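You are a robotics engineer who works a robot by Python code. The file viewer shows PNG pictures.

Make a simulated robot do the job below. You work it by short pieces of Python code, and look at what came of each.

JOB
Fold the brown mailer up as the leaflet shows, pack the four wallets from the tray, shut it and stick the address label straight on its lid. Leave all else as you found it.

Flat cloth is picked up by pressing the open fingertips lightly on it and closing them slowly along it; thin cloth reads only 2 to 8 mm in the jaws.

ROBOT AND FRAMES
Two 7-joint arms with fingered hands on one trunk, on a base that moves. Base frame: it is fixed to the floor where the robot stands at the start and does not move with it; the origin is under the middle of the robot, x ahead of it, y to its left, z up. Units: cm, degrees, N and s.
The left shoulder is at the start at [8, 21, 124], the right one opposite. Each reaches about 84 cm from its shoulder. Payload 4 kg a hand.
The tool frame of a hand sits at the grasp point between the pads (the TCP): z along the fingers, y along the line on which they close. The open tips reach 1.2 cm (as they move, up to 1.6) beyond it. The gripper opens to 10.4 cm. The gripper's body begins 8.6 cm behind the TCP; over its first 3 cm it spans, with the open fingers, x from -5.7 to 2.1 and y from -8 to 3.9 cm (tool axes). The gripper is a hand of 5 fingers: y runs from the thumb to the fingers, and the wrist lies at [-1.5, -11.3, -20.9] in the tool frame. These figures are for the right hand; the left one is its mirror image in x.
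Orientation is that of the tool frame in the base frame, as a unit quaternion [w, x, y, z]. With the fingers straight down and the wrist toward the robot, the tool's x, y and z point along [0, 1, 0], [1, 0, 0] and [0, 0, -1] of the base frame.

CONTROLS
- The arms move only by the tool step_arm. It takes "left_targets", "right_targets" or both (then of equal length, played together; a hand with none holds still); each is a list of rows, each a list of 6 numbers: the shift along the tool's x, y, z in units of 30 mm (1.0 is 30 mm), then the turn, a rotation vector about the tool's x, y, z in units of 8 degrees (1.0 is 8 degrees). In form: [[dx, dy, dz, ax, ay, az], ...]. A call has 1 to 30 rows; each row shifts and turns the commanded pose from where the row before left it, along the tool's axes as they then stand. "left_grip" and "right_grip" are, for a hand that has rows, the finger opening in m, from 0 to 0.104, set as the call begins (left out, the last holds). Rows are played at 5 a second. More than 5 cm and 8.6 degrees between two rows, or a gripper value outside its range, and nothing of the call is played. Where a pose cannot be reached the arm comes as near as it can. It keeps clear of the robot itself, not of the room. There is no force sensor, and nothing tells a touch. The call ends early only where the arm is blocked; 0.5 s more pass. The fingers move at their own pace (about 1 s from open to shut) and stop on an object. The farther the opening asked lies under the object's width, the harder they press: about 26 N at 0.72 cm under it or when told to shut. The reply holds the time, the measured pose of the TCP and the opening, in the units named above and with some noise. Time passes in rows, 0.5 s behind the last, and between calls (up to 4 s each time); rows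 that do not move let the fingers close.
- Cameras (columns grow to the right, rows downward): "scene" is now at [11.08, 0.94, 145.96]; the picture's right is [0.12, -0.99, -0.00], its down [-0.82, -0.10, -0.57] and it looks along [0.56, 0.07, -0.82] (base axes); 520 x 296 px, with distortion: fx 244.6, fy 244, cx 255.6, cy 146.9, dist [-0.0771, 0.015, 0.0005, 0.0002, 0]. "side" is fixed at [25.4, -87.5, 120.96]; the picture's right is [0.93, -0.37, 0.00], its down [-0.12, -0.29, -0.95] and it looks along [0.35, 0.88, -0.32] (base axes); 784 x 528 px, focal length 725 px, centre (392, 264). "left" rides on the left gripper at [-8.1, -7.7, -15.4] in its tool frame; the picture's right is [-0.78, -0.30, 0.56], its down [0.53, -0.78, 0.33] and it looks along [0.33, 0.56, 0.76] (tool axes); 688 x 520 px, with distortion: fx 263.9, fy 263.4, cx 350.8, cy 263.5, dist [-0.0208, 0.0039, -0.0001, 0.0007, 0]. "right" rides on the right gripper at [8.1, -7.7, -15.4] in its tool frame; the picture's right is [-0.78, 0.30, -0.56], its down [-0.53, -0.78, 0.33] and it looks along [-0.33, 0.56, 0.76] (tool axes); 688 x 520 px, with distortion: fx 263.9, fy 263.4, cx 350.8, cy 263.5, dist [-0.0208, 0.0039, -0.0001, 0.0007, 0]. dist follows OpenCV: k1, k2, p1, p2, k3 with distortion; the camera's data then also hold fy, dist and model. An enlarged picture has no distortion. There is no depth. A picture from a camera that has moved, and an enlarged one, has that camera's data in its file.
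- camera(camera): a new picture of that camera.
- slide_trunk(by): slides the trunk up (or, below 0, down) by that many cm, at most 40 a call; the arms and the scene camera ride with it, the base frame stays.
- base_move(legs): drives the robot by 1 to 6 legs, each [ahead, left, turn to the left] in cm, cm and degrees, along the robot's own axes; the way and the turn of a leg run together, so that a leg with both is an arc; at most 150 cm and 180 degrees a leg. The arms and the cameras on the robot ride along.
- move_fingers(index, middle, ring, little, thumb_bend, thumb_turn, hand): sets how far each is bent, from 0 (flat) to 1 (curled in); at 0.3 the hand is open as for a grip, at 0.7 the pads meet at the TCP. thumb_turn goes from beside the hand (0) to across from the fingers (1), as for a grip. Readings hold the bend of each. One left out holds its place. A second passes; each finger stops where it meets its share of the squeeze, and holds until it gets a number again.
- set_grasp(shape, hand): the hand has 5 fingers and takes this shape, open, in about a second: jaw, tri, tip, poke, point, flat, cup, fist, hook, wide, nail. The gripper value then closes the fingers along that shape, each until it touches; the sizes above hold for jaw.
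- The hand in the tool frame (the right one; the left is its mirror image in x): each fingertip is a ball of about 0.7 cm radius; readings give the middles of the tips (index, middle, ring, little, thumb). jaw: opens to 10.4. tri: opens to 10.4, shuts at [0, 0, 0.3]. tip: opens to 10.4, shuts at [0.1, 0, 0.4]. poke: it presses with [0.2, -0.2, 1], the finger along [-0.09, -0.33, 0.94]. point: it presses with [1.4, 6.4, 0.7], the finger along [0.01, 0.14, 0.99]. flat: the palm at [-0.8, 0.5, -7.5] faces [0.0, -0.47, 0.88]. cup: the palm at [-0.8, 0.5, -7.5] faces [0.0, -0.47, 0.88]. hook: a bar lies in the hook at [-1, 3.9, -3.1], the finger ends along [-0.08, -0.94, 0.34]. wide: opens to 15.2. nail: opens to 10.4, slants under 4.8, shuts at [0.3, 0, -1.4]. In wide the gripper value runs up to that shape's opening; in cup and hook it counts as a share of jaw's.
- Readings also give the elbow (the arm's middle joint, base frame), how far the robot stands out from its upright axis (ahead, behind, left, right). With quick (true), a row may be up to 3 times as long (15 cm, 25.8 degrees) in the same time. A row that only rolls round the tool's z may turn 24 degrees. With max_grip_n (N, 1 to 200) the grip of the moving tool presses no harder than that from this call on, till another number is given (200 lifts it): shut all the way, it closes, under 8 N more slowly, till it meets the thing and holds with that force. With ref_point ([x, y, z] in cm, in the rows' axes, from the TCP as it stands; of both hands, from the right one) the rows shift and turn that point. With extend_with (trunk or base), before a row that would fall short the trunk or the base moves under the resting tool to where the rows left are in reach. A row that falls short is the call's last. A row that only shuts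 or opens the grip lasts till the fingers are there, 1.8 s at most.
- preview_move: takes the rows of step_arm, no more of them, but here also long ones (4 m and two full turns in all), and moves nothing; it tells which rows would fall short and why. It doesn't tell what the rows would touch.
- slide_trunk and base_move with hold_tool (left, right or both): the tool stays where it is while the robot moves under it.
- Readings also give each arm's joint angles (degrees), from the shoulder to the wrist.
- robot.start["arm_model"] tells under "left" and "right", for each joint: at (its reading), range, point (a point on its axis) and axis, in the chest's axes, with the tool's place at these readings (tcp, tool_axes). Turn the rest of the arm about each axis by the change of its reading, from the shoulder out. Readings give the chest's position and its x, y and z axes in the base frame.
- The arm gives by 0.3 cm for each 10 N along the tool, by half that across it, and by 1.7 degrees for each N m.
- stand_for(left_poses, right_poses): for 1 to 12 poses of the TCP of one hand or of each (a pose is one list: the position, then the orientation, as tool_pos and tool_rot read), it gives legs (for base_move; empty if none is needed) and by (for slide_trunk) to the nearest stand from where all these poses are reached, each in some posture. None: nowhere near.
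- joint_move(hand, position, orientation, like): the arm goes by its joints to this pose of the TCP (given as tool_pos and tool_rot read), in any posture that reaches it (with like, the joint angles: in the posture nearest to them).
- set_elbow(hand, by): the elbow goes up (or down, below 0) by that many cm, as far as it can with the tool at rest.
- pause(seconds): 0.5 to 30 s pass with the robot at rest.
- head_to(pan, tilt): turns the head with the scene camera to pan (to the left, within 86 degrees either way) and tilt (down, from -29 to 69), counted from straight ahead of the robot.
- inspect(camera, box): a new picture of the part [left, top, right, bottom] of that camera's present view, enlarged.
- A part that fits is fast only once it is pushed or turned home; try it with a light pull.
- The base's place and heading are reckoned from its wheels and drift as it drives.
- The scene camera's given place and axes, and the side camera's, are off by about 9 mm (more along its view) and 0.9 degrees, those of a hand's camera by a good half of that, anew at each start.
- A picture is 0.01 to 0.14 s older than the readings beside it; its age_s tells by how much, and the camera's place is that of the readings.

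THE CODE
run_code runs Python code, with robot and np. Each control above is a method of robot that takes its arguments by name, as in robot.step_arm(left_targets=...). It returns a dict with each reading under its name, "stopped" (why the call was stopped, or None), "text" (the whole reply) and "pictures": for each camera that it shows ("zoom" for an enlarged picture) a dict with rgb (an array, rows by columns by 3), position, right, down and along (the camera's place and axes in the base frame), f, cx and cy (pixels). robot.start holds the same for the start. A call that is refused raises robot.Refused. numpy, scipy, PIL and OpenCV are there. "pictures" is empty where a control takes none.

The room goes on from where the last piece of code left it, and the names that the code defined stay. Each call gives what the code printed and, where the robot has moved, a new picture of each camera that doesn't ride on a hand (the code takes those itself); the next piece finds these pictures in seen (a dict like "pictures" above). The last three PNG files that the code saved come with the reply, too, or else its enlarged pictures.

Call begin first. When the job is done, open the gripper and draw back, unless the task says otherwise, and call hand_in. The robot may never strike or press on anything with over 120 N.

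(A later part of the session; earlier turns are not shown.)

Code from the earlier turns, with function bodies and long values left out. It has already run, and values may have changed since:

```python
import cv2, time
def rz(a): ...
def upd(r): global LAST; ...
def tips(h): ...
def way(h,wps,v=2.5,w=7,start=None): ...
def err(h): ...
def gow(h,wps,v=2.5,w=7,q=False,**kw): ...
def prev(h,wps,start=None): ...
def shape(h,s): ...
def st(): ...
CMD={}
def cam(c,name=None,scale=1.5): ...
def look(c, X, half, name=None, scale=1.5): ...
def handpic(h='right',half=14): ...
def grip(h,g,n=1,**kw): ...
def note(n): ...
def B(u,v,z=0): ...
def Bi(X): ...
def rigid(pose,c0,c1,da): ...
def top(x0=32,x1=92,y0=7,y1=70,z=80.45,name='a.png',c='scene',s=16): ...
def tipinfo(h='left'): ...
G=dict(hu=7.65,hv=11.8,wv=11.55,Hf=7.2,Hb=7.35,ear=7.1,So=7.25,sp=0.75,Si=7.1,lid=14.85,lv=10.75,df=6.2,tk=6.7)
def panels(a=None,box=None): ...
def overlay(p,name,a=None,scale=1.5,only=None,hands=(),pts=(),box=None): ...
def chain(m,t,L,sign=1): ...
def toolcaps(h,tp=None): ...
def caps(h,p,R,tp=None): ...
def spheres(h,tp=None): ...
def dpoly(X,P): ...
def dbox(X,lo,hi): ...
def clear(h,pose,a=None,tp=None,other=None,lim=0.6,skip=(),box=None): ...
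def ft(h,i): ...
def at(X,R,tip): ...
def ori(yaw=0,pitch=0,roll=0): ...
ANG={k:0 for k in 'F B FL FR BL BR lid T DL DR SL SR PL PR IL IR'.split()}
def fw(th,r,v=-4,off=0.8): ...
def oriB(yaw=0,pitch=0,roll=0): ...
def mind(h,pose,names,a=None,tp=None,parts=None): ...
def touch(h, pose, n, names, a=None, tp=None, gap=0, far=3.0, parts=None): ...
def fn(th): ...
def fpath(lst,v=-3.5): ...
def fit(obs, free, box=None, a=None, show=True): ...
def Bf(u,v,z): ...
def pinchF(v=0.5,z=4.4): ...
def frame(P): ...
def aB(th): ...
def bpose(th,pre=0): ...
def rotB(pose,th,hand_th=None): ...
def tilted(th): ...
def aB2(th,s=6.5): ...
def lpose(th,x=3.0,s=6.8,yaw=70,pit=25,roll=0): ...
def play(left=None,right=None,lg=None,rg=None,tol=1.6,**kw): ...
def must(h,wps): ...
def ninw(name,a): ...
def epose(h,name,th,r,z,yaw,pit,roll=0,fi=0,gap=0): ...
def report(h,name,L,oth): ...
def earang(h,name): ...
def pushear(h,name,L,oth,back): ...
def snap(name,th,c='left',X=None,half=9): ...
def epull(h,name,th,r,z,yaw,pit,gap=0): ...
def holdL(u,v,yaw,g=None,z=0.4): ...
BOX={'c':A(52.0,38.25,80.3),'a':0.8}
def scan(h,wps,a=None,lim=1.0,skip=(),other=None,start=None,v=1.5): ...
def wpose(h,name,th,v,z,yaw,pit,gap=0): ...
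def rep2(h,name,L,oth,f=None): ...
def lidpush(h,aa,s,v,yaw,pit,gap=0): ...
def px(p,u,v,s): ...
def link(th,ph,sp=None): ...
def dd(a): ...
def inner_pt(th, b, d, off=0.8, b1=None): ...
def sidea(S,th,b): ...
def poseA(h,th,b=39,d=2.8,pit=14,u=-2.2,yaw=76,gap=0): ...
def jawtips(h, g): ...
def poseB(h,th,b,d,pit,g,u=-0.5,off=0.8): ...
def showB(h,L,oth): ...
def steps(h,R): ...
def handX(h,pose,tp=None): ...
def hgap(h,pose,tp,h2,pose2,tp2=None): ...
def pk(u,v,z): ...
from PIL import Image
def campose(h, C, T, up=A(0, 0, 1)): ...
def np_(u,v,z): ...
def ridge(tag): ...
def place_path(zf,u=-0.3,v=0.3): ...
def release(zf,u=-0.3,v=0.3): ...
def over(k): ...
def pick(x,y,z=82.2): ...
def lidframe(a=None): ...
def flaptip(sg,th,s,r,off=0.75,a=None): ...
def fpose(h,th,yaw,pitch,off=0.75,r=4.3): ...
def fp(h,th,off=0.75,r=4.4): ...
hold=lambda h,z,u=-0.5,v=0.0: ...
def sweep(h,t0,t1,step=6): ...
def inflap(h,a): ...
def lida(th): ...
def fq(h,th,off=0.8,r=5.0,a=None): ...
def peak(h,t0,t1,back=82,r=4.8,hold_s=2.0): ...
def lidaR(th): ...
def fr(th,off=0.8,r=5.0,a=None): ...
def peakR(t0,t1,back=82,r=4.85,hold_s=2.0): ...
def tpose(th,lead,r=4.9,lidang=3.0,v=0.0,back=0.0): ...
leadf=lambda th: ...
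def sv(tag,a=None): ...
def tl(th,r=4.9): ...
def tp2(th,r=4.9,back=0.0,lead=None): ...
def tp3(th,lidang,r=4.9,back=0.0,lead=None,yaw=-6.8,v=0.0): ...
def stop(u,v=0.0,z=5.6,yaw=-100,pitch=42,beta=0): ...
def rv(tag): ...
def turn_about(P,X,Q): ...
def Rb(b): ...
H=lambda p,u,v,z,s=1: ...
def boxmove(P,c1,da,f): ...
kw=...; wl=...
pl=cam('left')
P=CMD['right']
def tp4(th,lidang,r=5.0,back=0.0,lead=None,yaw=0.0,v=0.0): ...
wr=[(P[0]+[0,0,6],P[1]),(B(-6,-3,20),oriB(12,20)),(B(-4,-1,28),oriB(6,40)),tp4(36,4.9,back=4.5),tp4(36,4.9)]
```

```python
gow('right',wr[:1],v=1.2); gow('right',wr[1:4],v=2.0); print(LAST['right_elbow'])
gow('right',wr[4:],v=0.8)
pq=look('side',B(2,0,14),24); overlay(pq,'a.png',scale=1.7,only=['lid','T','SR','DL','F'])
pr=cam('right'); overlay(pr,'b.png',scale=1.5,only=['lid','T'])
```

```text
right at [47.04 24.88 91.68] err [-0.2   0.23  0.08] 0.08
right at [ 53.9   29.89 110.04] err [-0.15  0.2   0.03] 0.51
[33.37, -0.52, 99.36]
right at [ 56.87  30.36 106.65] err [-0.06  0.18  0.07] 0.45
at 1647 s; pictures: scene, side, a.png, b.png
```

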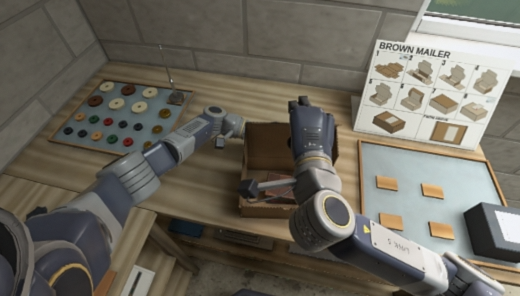

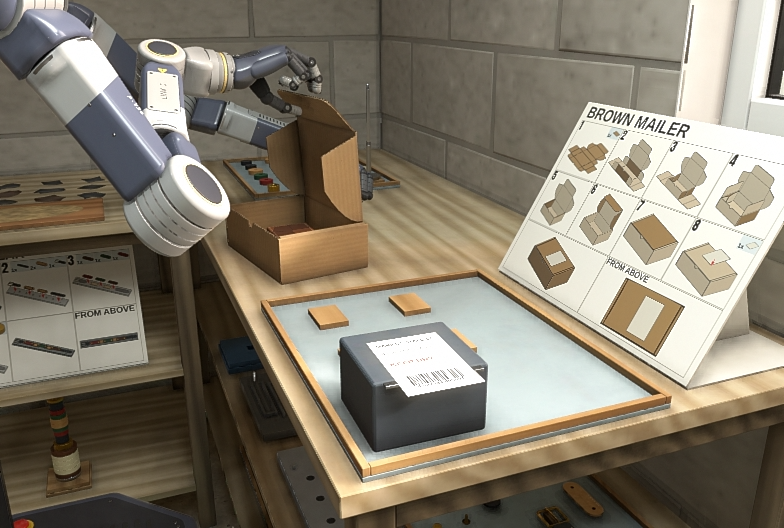

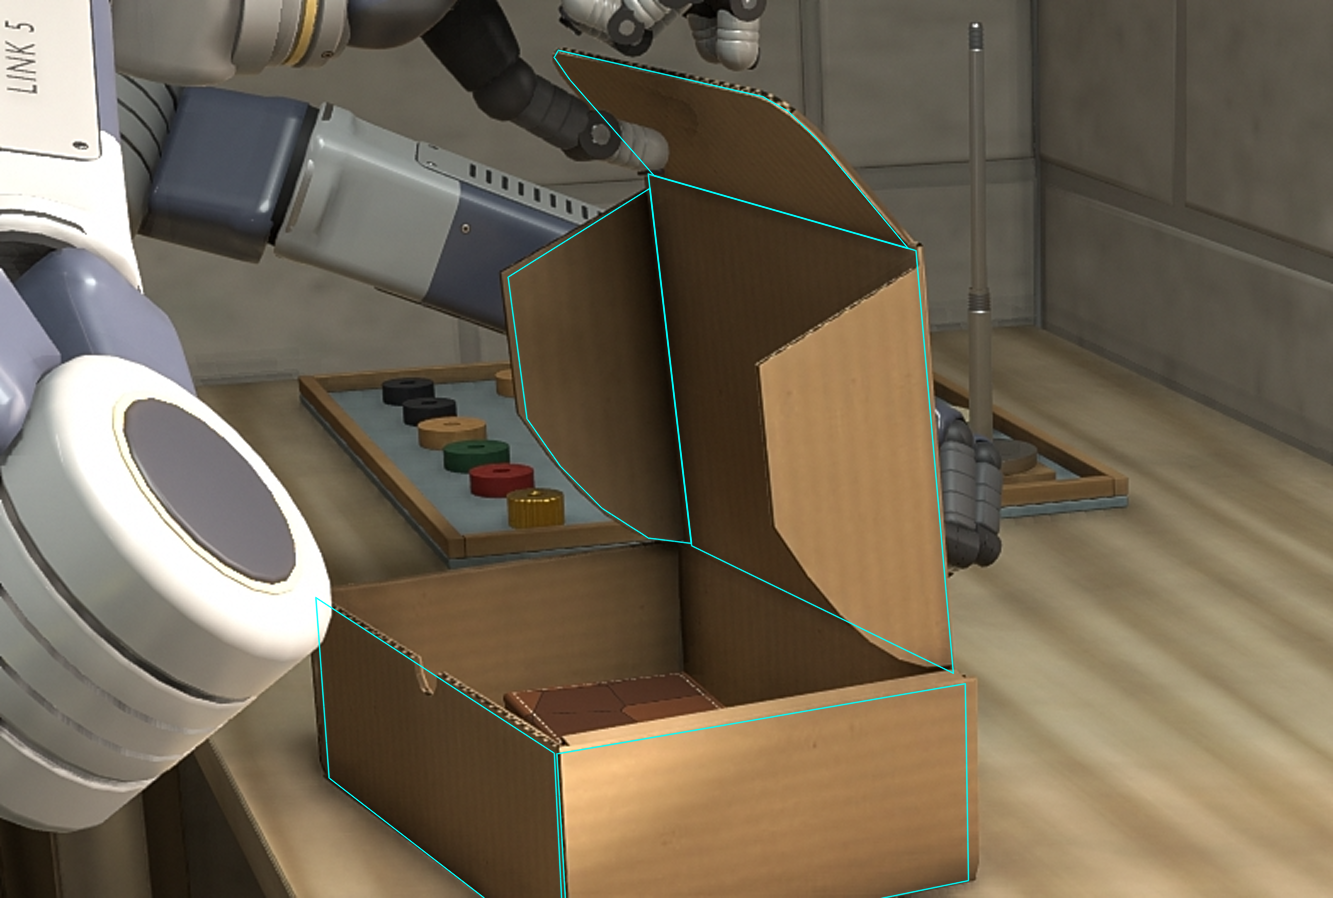

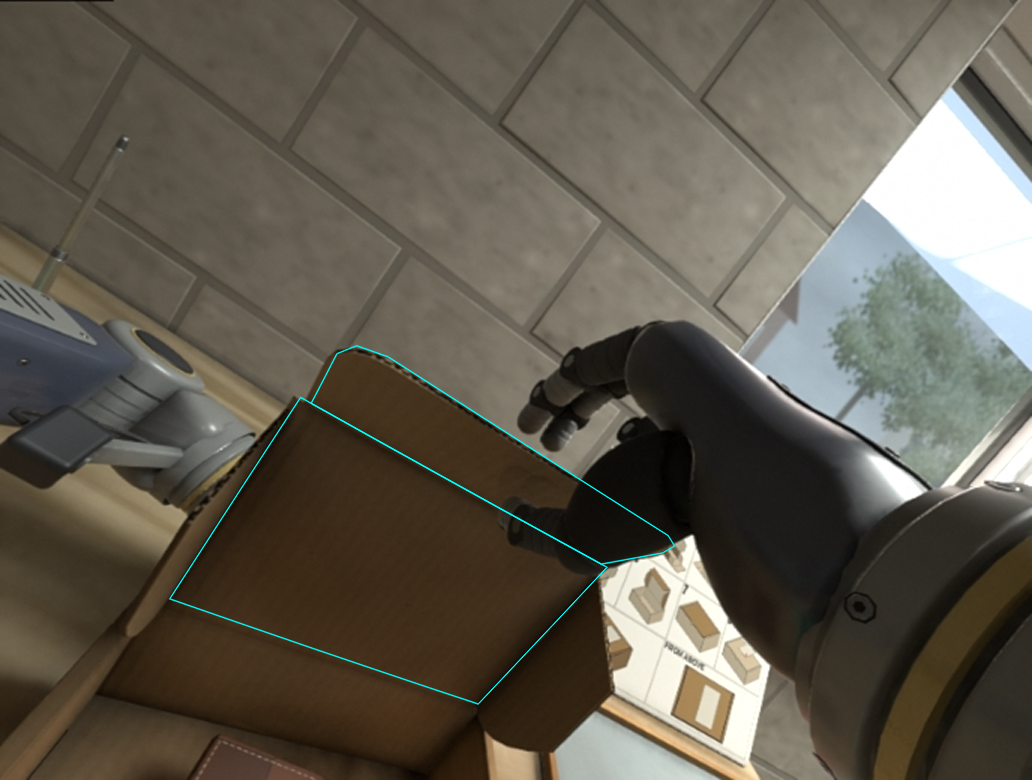

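```python
grip('right',0.0,5); print(np.array(LAST['right_fingertips']).round(2).tolist())
play(right=way('right',[tp4(t,l) for t,l in ((44,4),(53,3),(62,2))],v=0.4,w=3)); print(err('right'),err('left'))
def sv(tag,a=None):
    p=look('side',B(2,0,14),24); overlay(p,tag,a,scale=1.7,only=['lid','T','SR','DL','F']); return p
pq=sv('a.png',dict(T=62,lid=2))
```

```text
[[0.98, 0.33, 0.26], [-0.86, 0.25, 0.37], [-2.55, -0.56, -6.51], [-3.69, -0.49, -6.96], [0.09, -0.9, 0.16]]
(array([-0.22,  0.06,  0.2 ]), np.float64(0.35)) (array([-0.15,  0.  ,  0.15]), np.float64(0.55))
at 1651 s; pictures: scene, side, a.png
```

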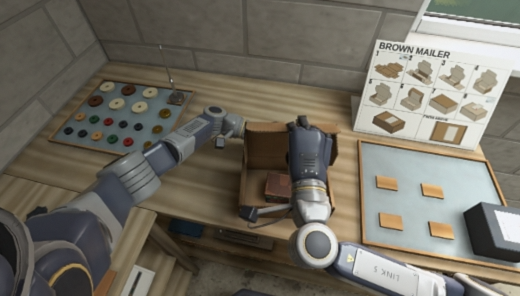

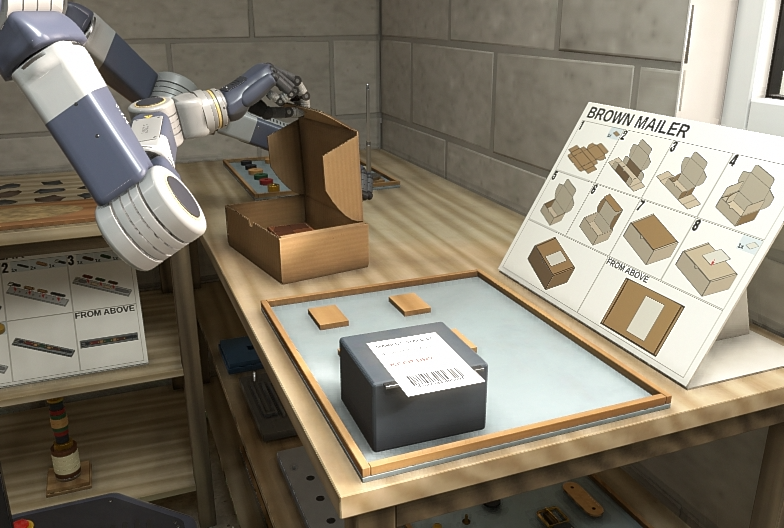

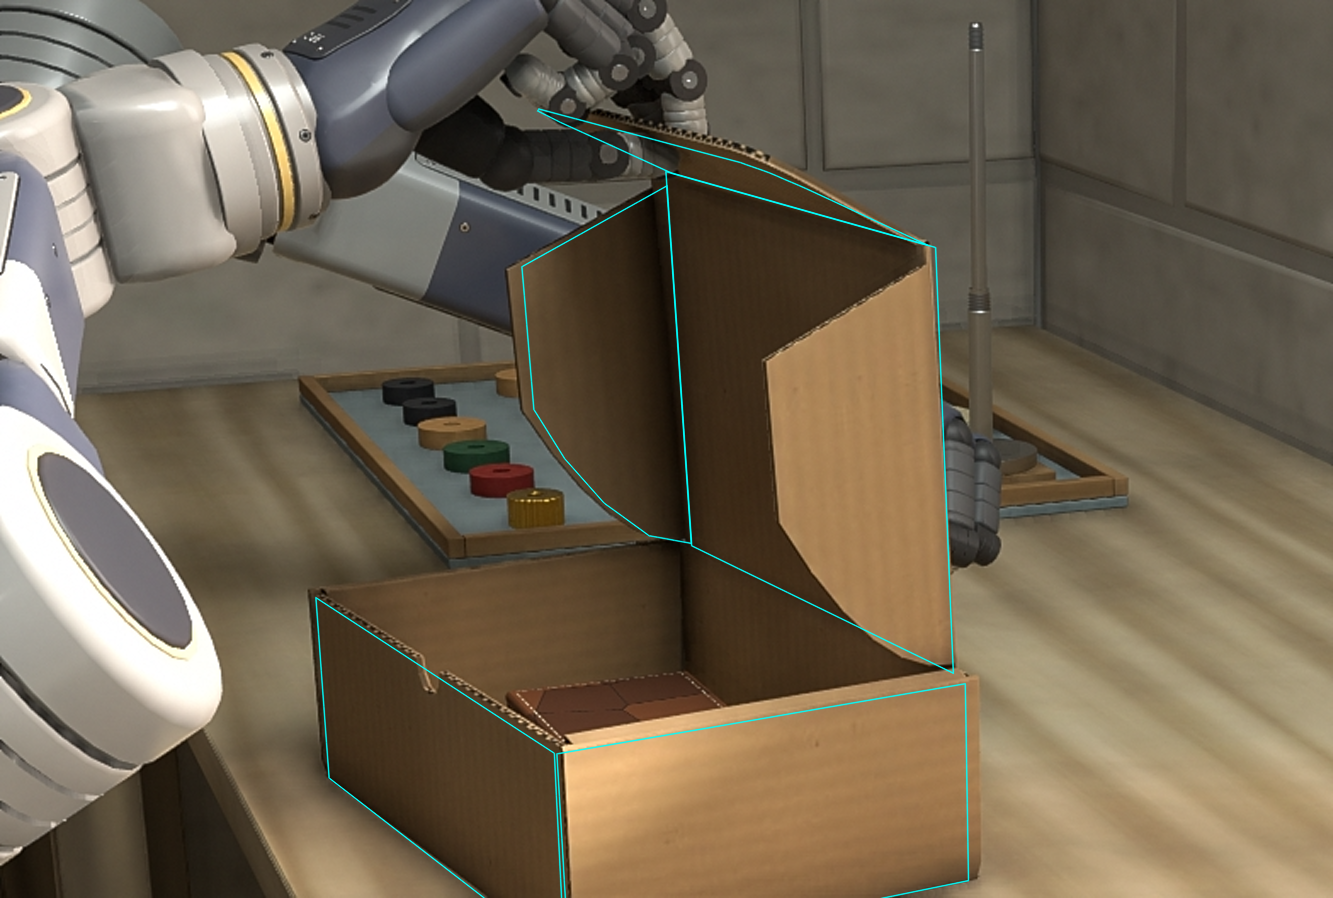

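```python
play(right=way('right',[tp4(t,2) for t in (72,84)],v=0.4,w=3)); print(err('right'),err('left'),LAST['right_elbow'])
pq=sv('a.png',dict(T=84,lid=2))
play(right=way('right',[tp4(t,2) for t in (92,100)],v=0.4,w=3)); print(err('right'),err('left'),LAST['right_elbow'])
pq=sv('b.png',dict(T=100,lid=2))
```

```text
(array([-0.3 ,  0.1 ,  0.26]), np.float64(0.33)) (array([-0.15, -0.03,  0.16]), np.float64(0.55)) [29.59, -4.7, 98.61]
(array([-0.4 ,  0.17,  0.35]), np.float64(0.36)) (array([-0.14,  0.01,  0.15]), np.float64(0.55)) [30.61, -3.53, 98.82]
at 1654 s; pictures: scene, side, a.png, b.png
```

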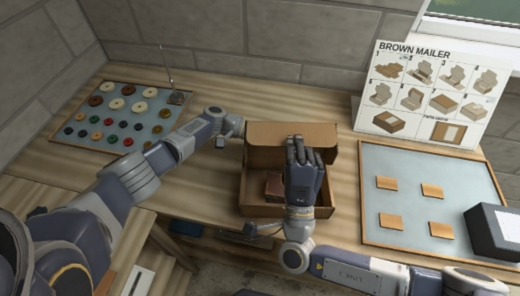

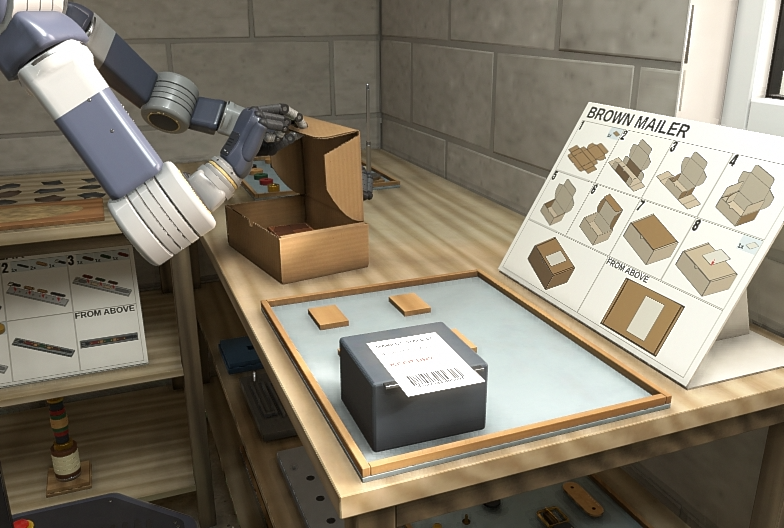

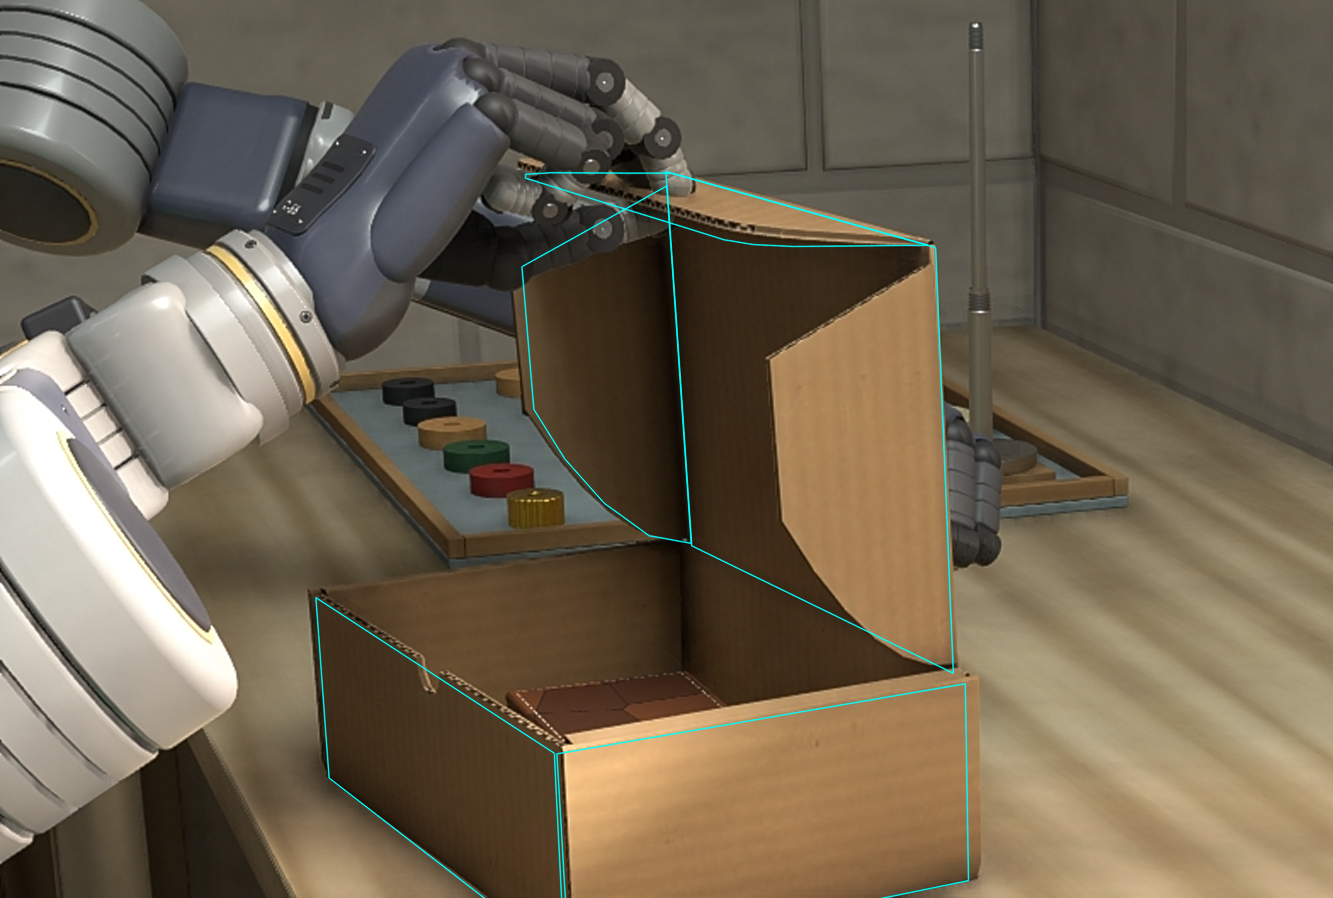

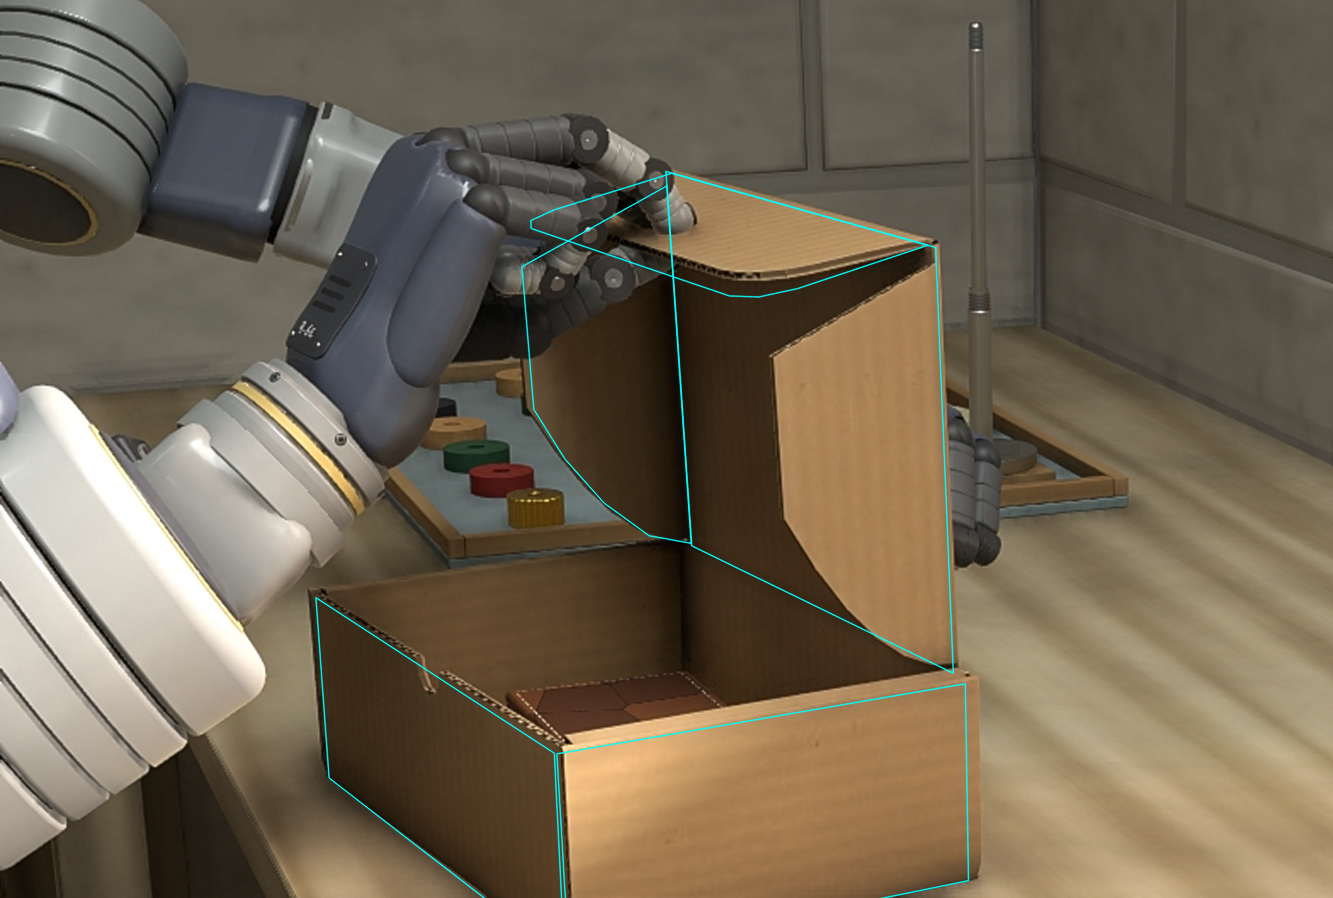

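```python
play(right=way('right',[tp4(106,2)],v=0.4,w=3)); print(err('right'))
pq1=sv('a.png',dict(T=101,lid=2))
play(right=way('right',[tp4(t,2.5) for t in (95,85,75,68)],v=0.4,w=3)); print(err('right'))
grip('right',4.0,5)
w=[tp4(66,2.5,back=4.0)]
must('right',w); gow('right',w,v=0.8)
pq=sv('b.png',dict(T=66,lid=2.5))
```

```text
(array([-0.27,  0.18,  0.19]), np.float64(0.28))
(array([-0.18,  0.28,  0.05]), np.float64(0.3))
right at [ 52.16  29.52 106.16] err [-0.28  0.1   0.03] 0.1
at 1662 s; pictures: scene, side, a.png, b.png
```

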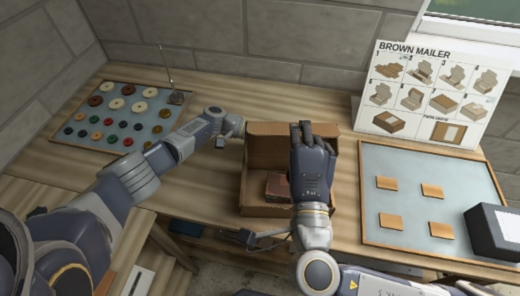

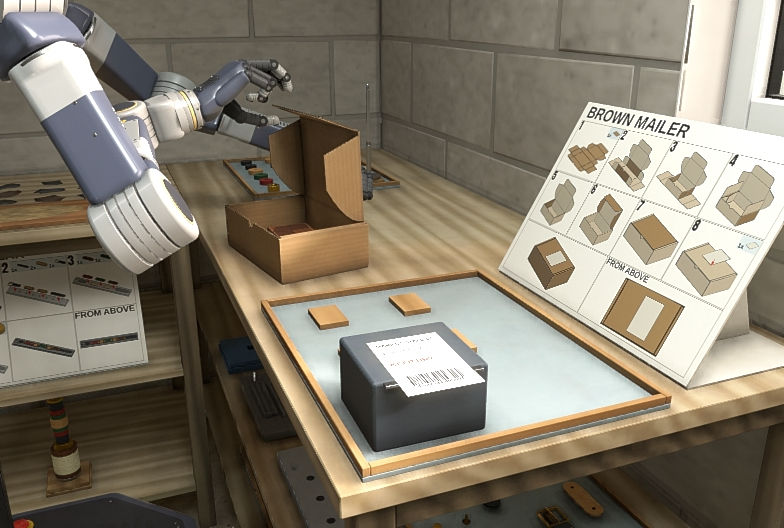

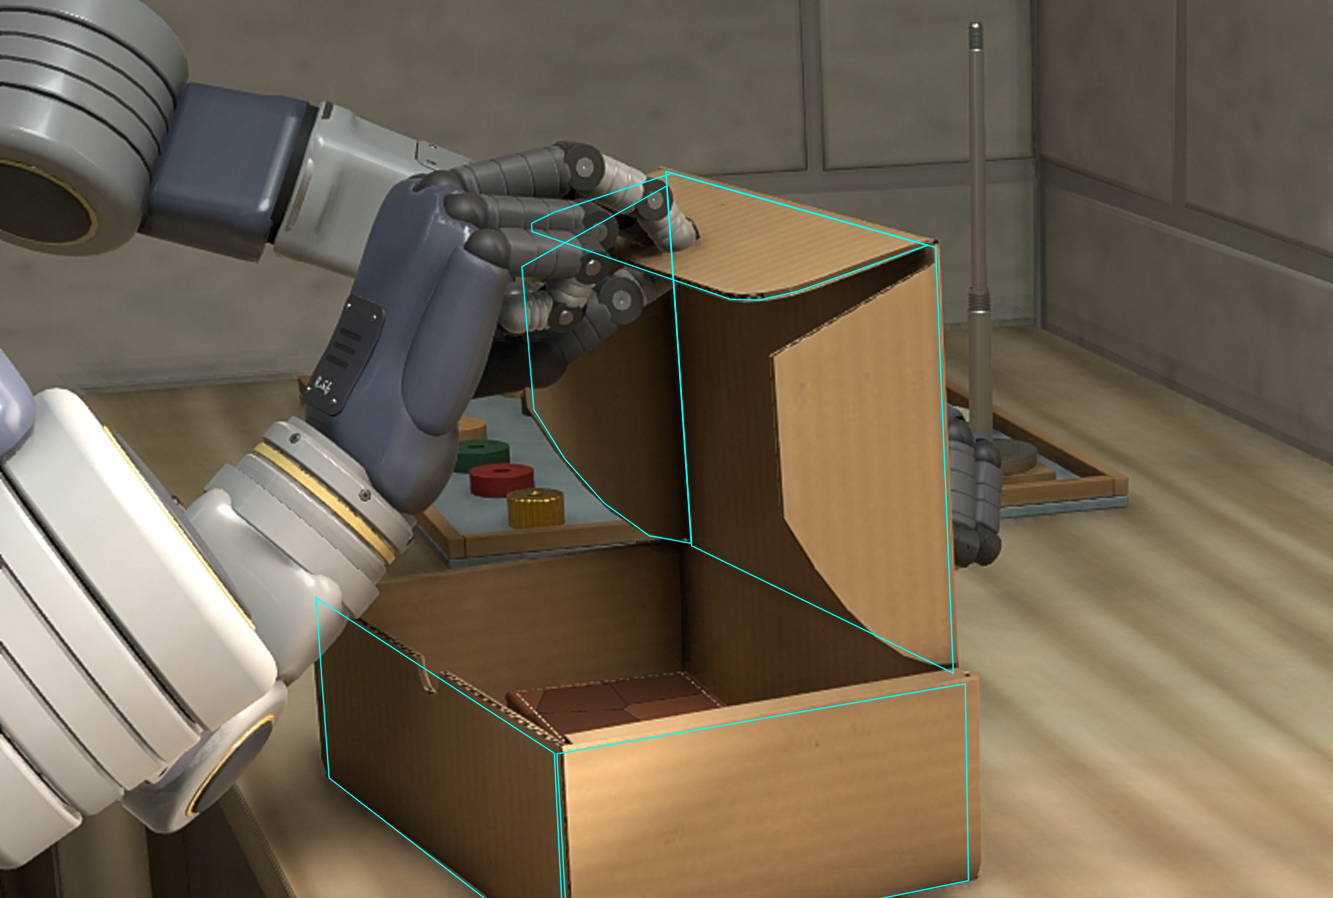

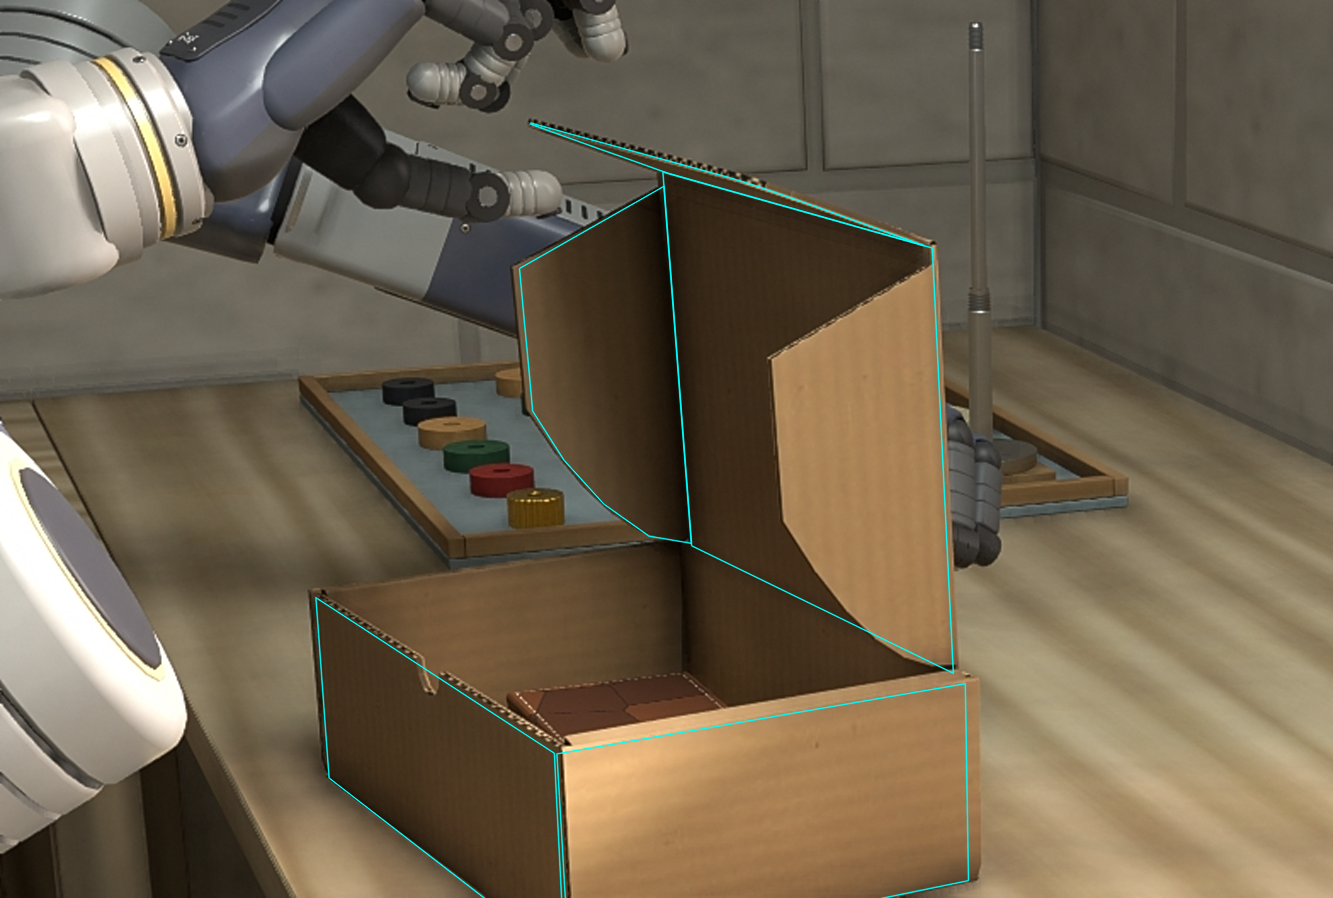

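```python
ANG.update(T=65,lid=2.0)
gow('right',[(B(-4,-1,31),oriB(3,40))])
shape('right','jaw'); grip('right',4.6,6)
FT=np.array(LAST['right_fingertips']); print(FT.round(2).tolist())
TH=np.array([0.0,-3.05,0.3]); DD=6.08
def ea(e,th): return dict(lid=180-e-ANG['B'],T=th)
def corner(e,th,r=4.5,v=0.0,pmin=12,out=0.0,off=0.76):
    o,es,ev,n=lidframe(ea(e,th)); t=np.radians(th)
    d=es*np.cos(t)+n*np.sin(t); mo=es*np.sin(t)-n*np.cos(t)
    Tc=o+G['lid']*es+r*d+off*mo+v*ev
    h=(Tc-o)@n+off            # depth under the offset plane of the lid's outside
    if h<DD:
        q=-n*h-es*np.sqrt(DD**2-h**2); qb=rz(-BOX['a'])@q; pc=np.degrees(np.arctan2(qb[2],qb[0]))
    else: pc=-90
    return at(Tc+out*mo,oriB(0,max(pc,pmin)),TH),pc
PATH=[(88.5,65),(80,66),(72,68),(65,71),(59,77),(55,85),(52,92),(47,98),(40,102),(33,104),(28,104),(24,104),(21,104)]
for e,th in PATH:
    P,pc=corner(e,th); print(e,th,round(pc,1),Bi(P[0]).round(1),clear('right',P,ea(e,th),lim=0.8),hgap('right',P,None,'left',CMD['left'],None)[0])
pre=[corner(88.5,65,out=4,pmin=20)[0],corner(88.5,65,out=1)[0]]
scan('right',pre,None,0.8)
print(prev('right',pre+[corner(e,th)[0] for e,th in PATH]))
```

```text
right at [ 49.77  28.18 111.38] err [-0.2   0.09  0.08] 0.36
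[[0.62, 3.01, 0.41], [-1.08, 3.0, 0.41], [-2.62, 3.01, 0.01], [-4.23, 3.31, -1.13], [0.04, -3.11, 0.26]]
88.5 65 -40.5 [ 6.4 -0.  25.7] th3/T:-0.1 10.5
80 66 -31.4 [ 3.9  0.  24.8] th3/T:-0.1 10.3
72 68 -22.1 [ 1.6  0.  23.6] th3/T:-0 10.1
65 71 -13.4 [-0.2  0.  22.1] th3/T:-0 10.1
59 77 -4.1 [-1.5  0.  20.4] th3/T:-0 ix3/T:0.7 ix3/lid:0.7 md3/T:0.7 md3/lid:0.7 10.0
55 85 3.4 [-2.2  0.  18.9] th3/T:-0 ix3/lid:0.3 md3/lid:0.3 rg3/lid:0.5 rg3/T:0.8 9.7
52 92 8.3 [-2.4  0.  17.7] th3/T:-0 ix3/lid:0.1 md3/lid:0.1 rg3/lid:0.3 9.5
47 98 14.1 [-3.  -0.  16.3] ix3/lid:-0.1 md3/lid:-0.1 th3/T:-0 rg3/lid:0.1 9.5
40 102 21.0 [-3.7 -0.  14.7] ix3/lid:-0.1 md3/lid:-0.1 th3/T:-0 rg3/lid:0.1 10.0
33 104 27.9 [-4.4  0.  13.2] ix3/lid:-0.1 md3/lid:-0.1 th3/T:0 rg3/lid:0.1 10.6
28 104 32.9 [-4.8  0.  12.1] ix3/lid:-0.1 md3/lid:-0.1 th3/T:0 rg3/lid:0.1 10.9
24 104 36.9 [-5.1  0.  11.2] ix3/lid:-0.1 md3/lid:-0.1 th3/T:0 rg3/lid:0.1 11.1
21 104 39.9 [-5.3 -0.  10.6] ix3/lid:-0.1 md3/lid:-0.1 th3/T:0 rg3/lid:0.1 th3/F:0.3 11.3
every row is in reach
right fingertips at the last pose, as now bent (base frame): [[50.7, 30.0, 92.6], [51.0, 28.4, 92.6], [51.0, 26.7, 92.9], [50.7, 25.2, 94.0], [46.1, 28.7, 88.8]]
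at 1666 s; pictures: scene, side
```

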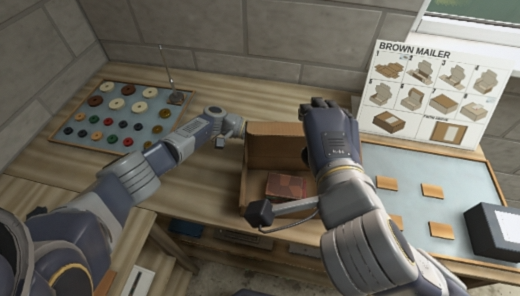

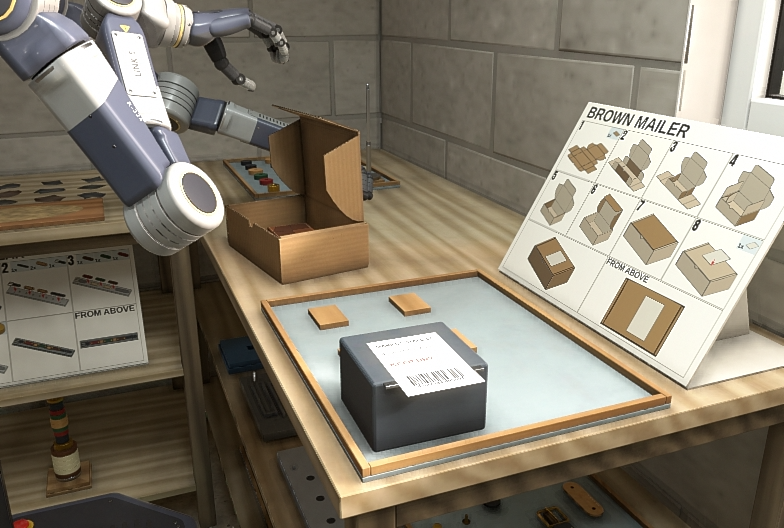

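```python
gow('right',pre,v=1.2); print(LAST['right_elbow'])
def cl(path,v=0.5):
    play(right=way('right',[corner(e,th)[0] for e,th in path],v=v,w=3)); print(path[-1],err('right'),err('left'))
def sv(tag,a=None,X=None,half=20):
    p=look('side',B(1,0,11) if X is None else X,half); overlay(p,tag,a,scale=1.7,only=['lid','T','DR','F']); return p
cl(PATH[:3])
pq=sv('a.png',ea(72,68)); pl=cam('left'); overlay(pl,'b.png',ea(72,68),scale=1.5,only=['lid','DL'])
```

```text
right at [ 60.28  31.09 106.84] err [-0.19  0.21 -0.07] 0.12
[39.78, 7.14, 103.63]
(72, 68) (array([-0.14,  0.23,  0.04]), np.float64(0.13)) (array([-0.13,  0.04,  0.12]), np.float64(0.55))
at 1673 s; pictures: scene, side, a.png, b.png
```

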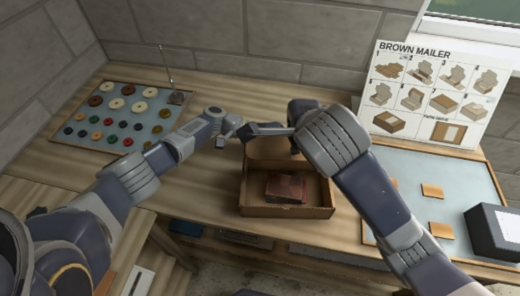

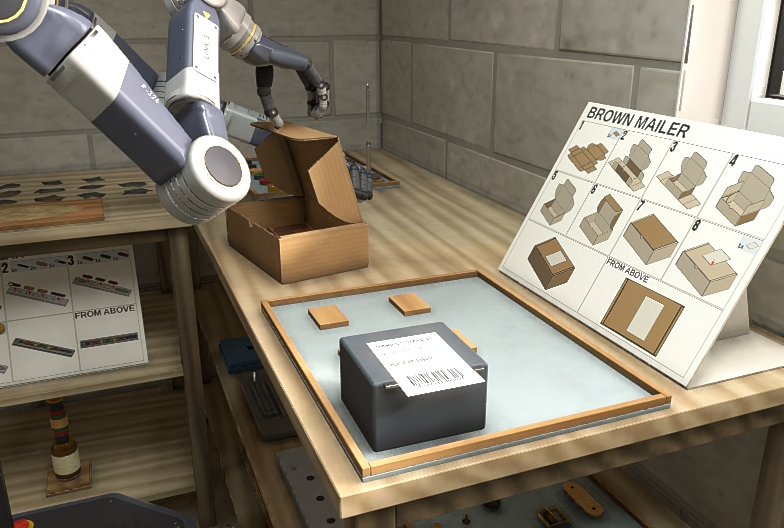

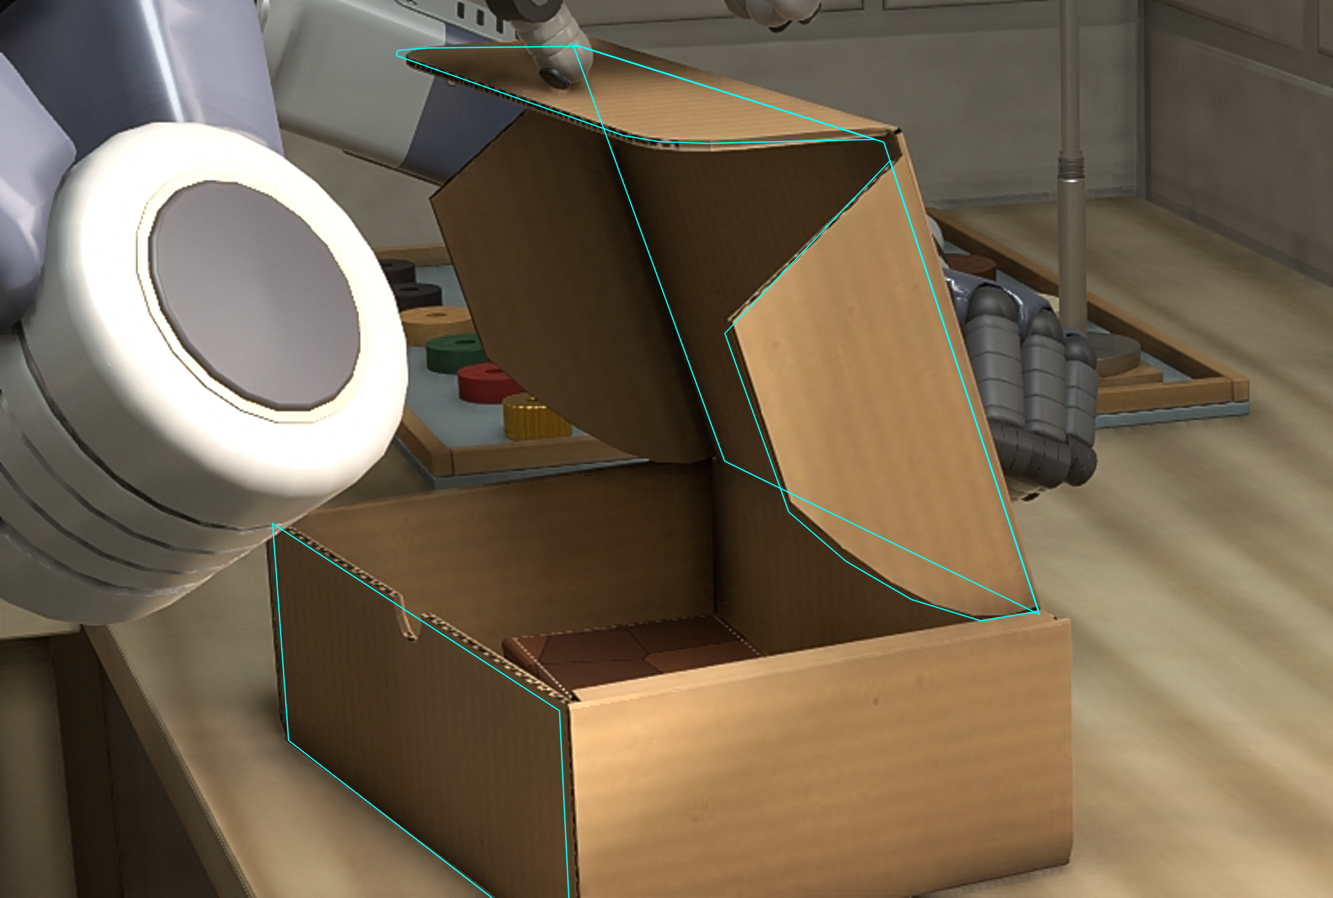

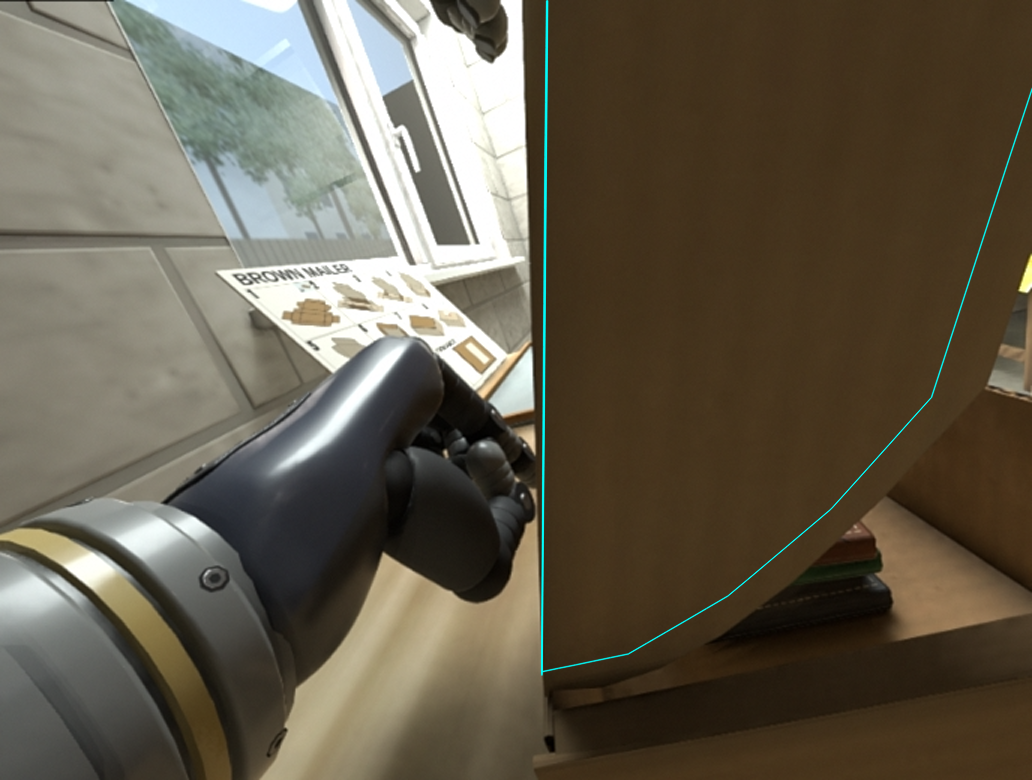

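```python
cl(PATH[3:5],v=0.35)
pq=sv('a.png',ea(59,77)); pl=cam('left'); Image.fromarray(cv2.convertScaleAbs(pl['rgb'],alpha=1.8)).resize((1032,780),Image.BICUBIC).save('b.png')
```

```text
(59, 77) (array([-0.28,  0.36,  0.06]), np.float64(0.19)) (array([-0.13,  0.02,  0.11]), np.float64(0.55))
at 1676 s; pictures: scene, side, a.png, b.png
```

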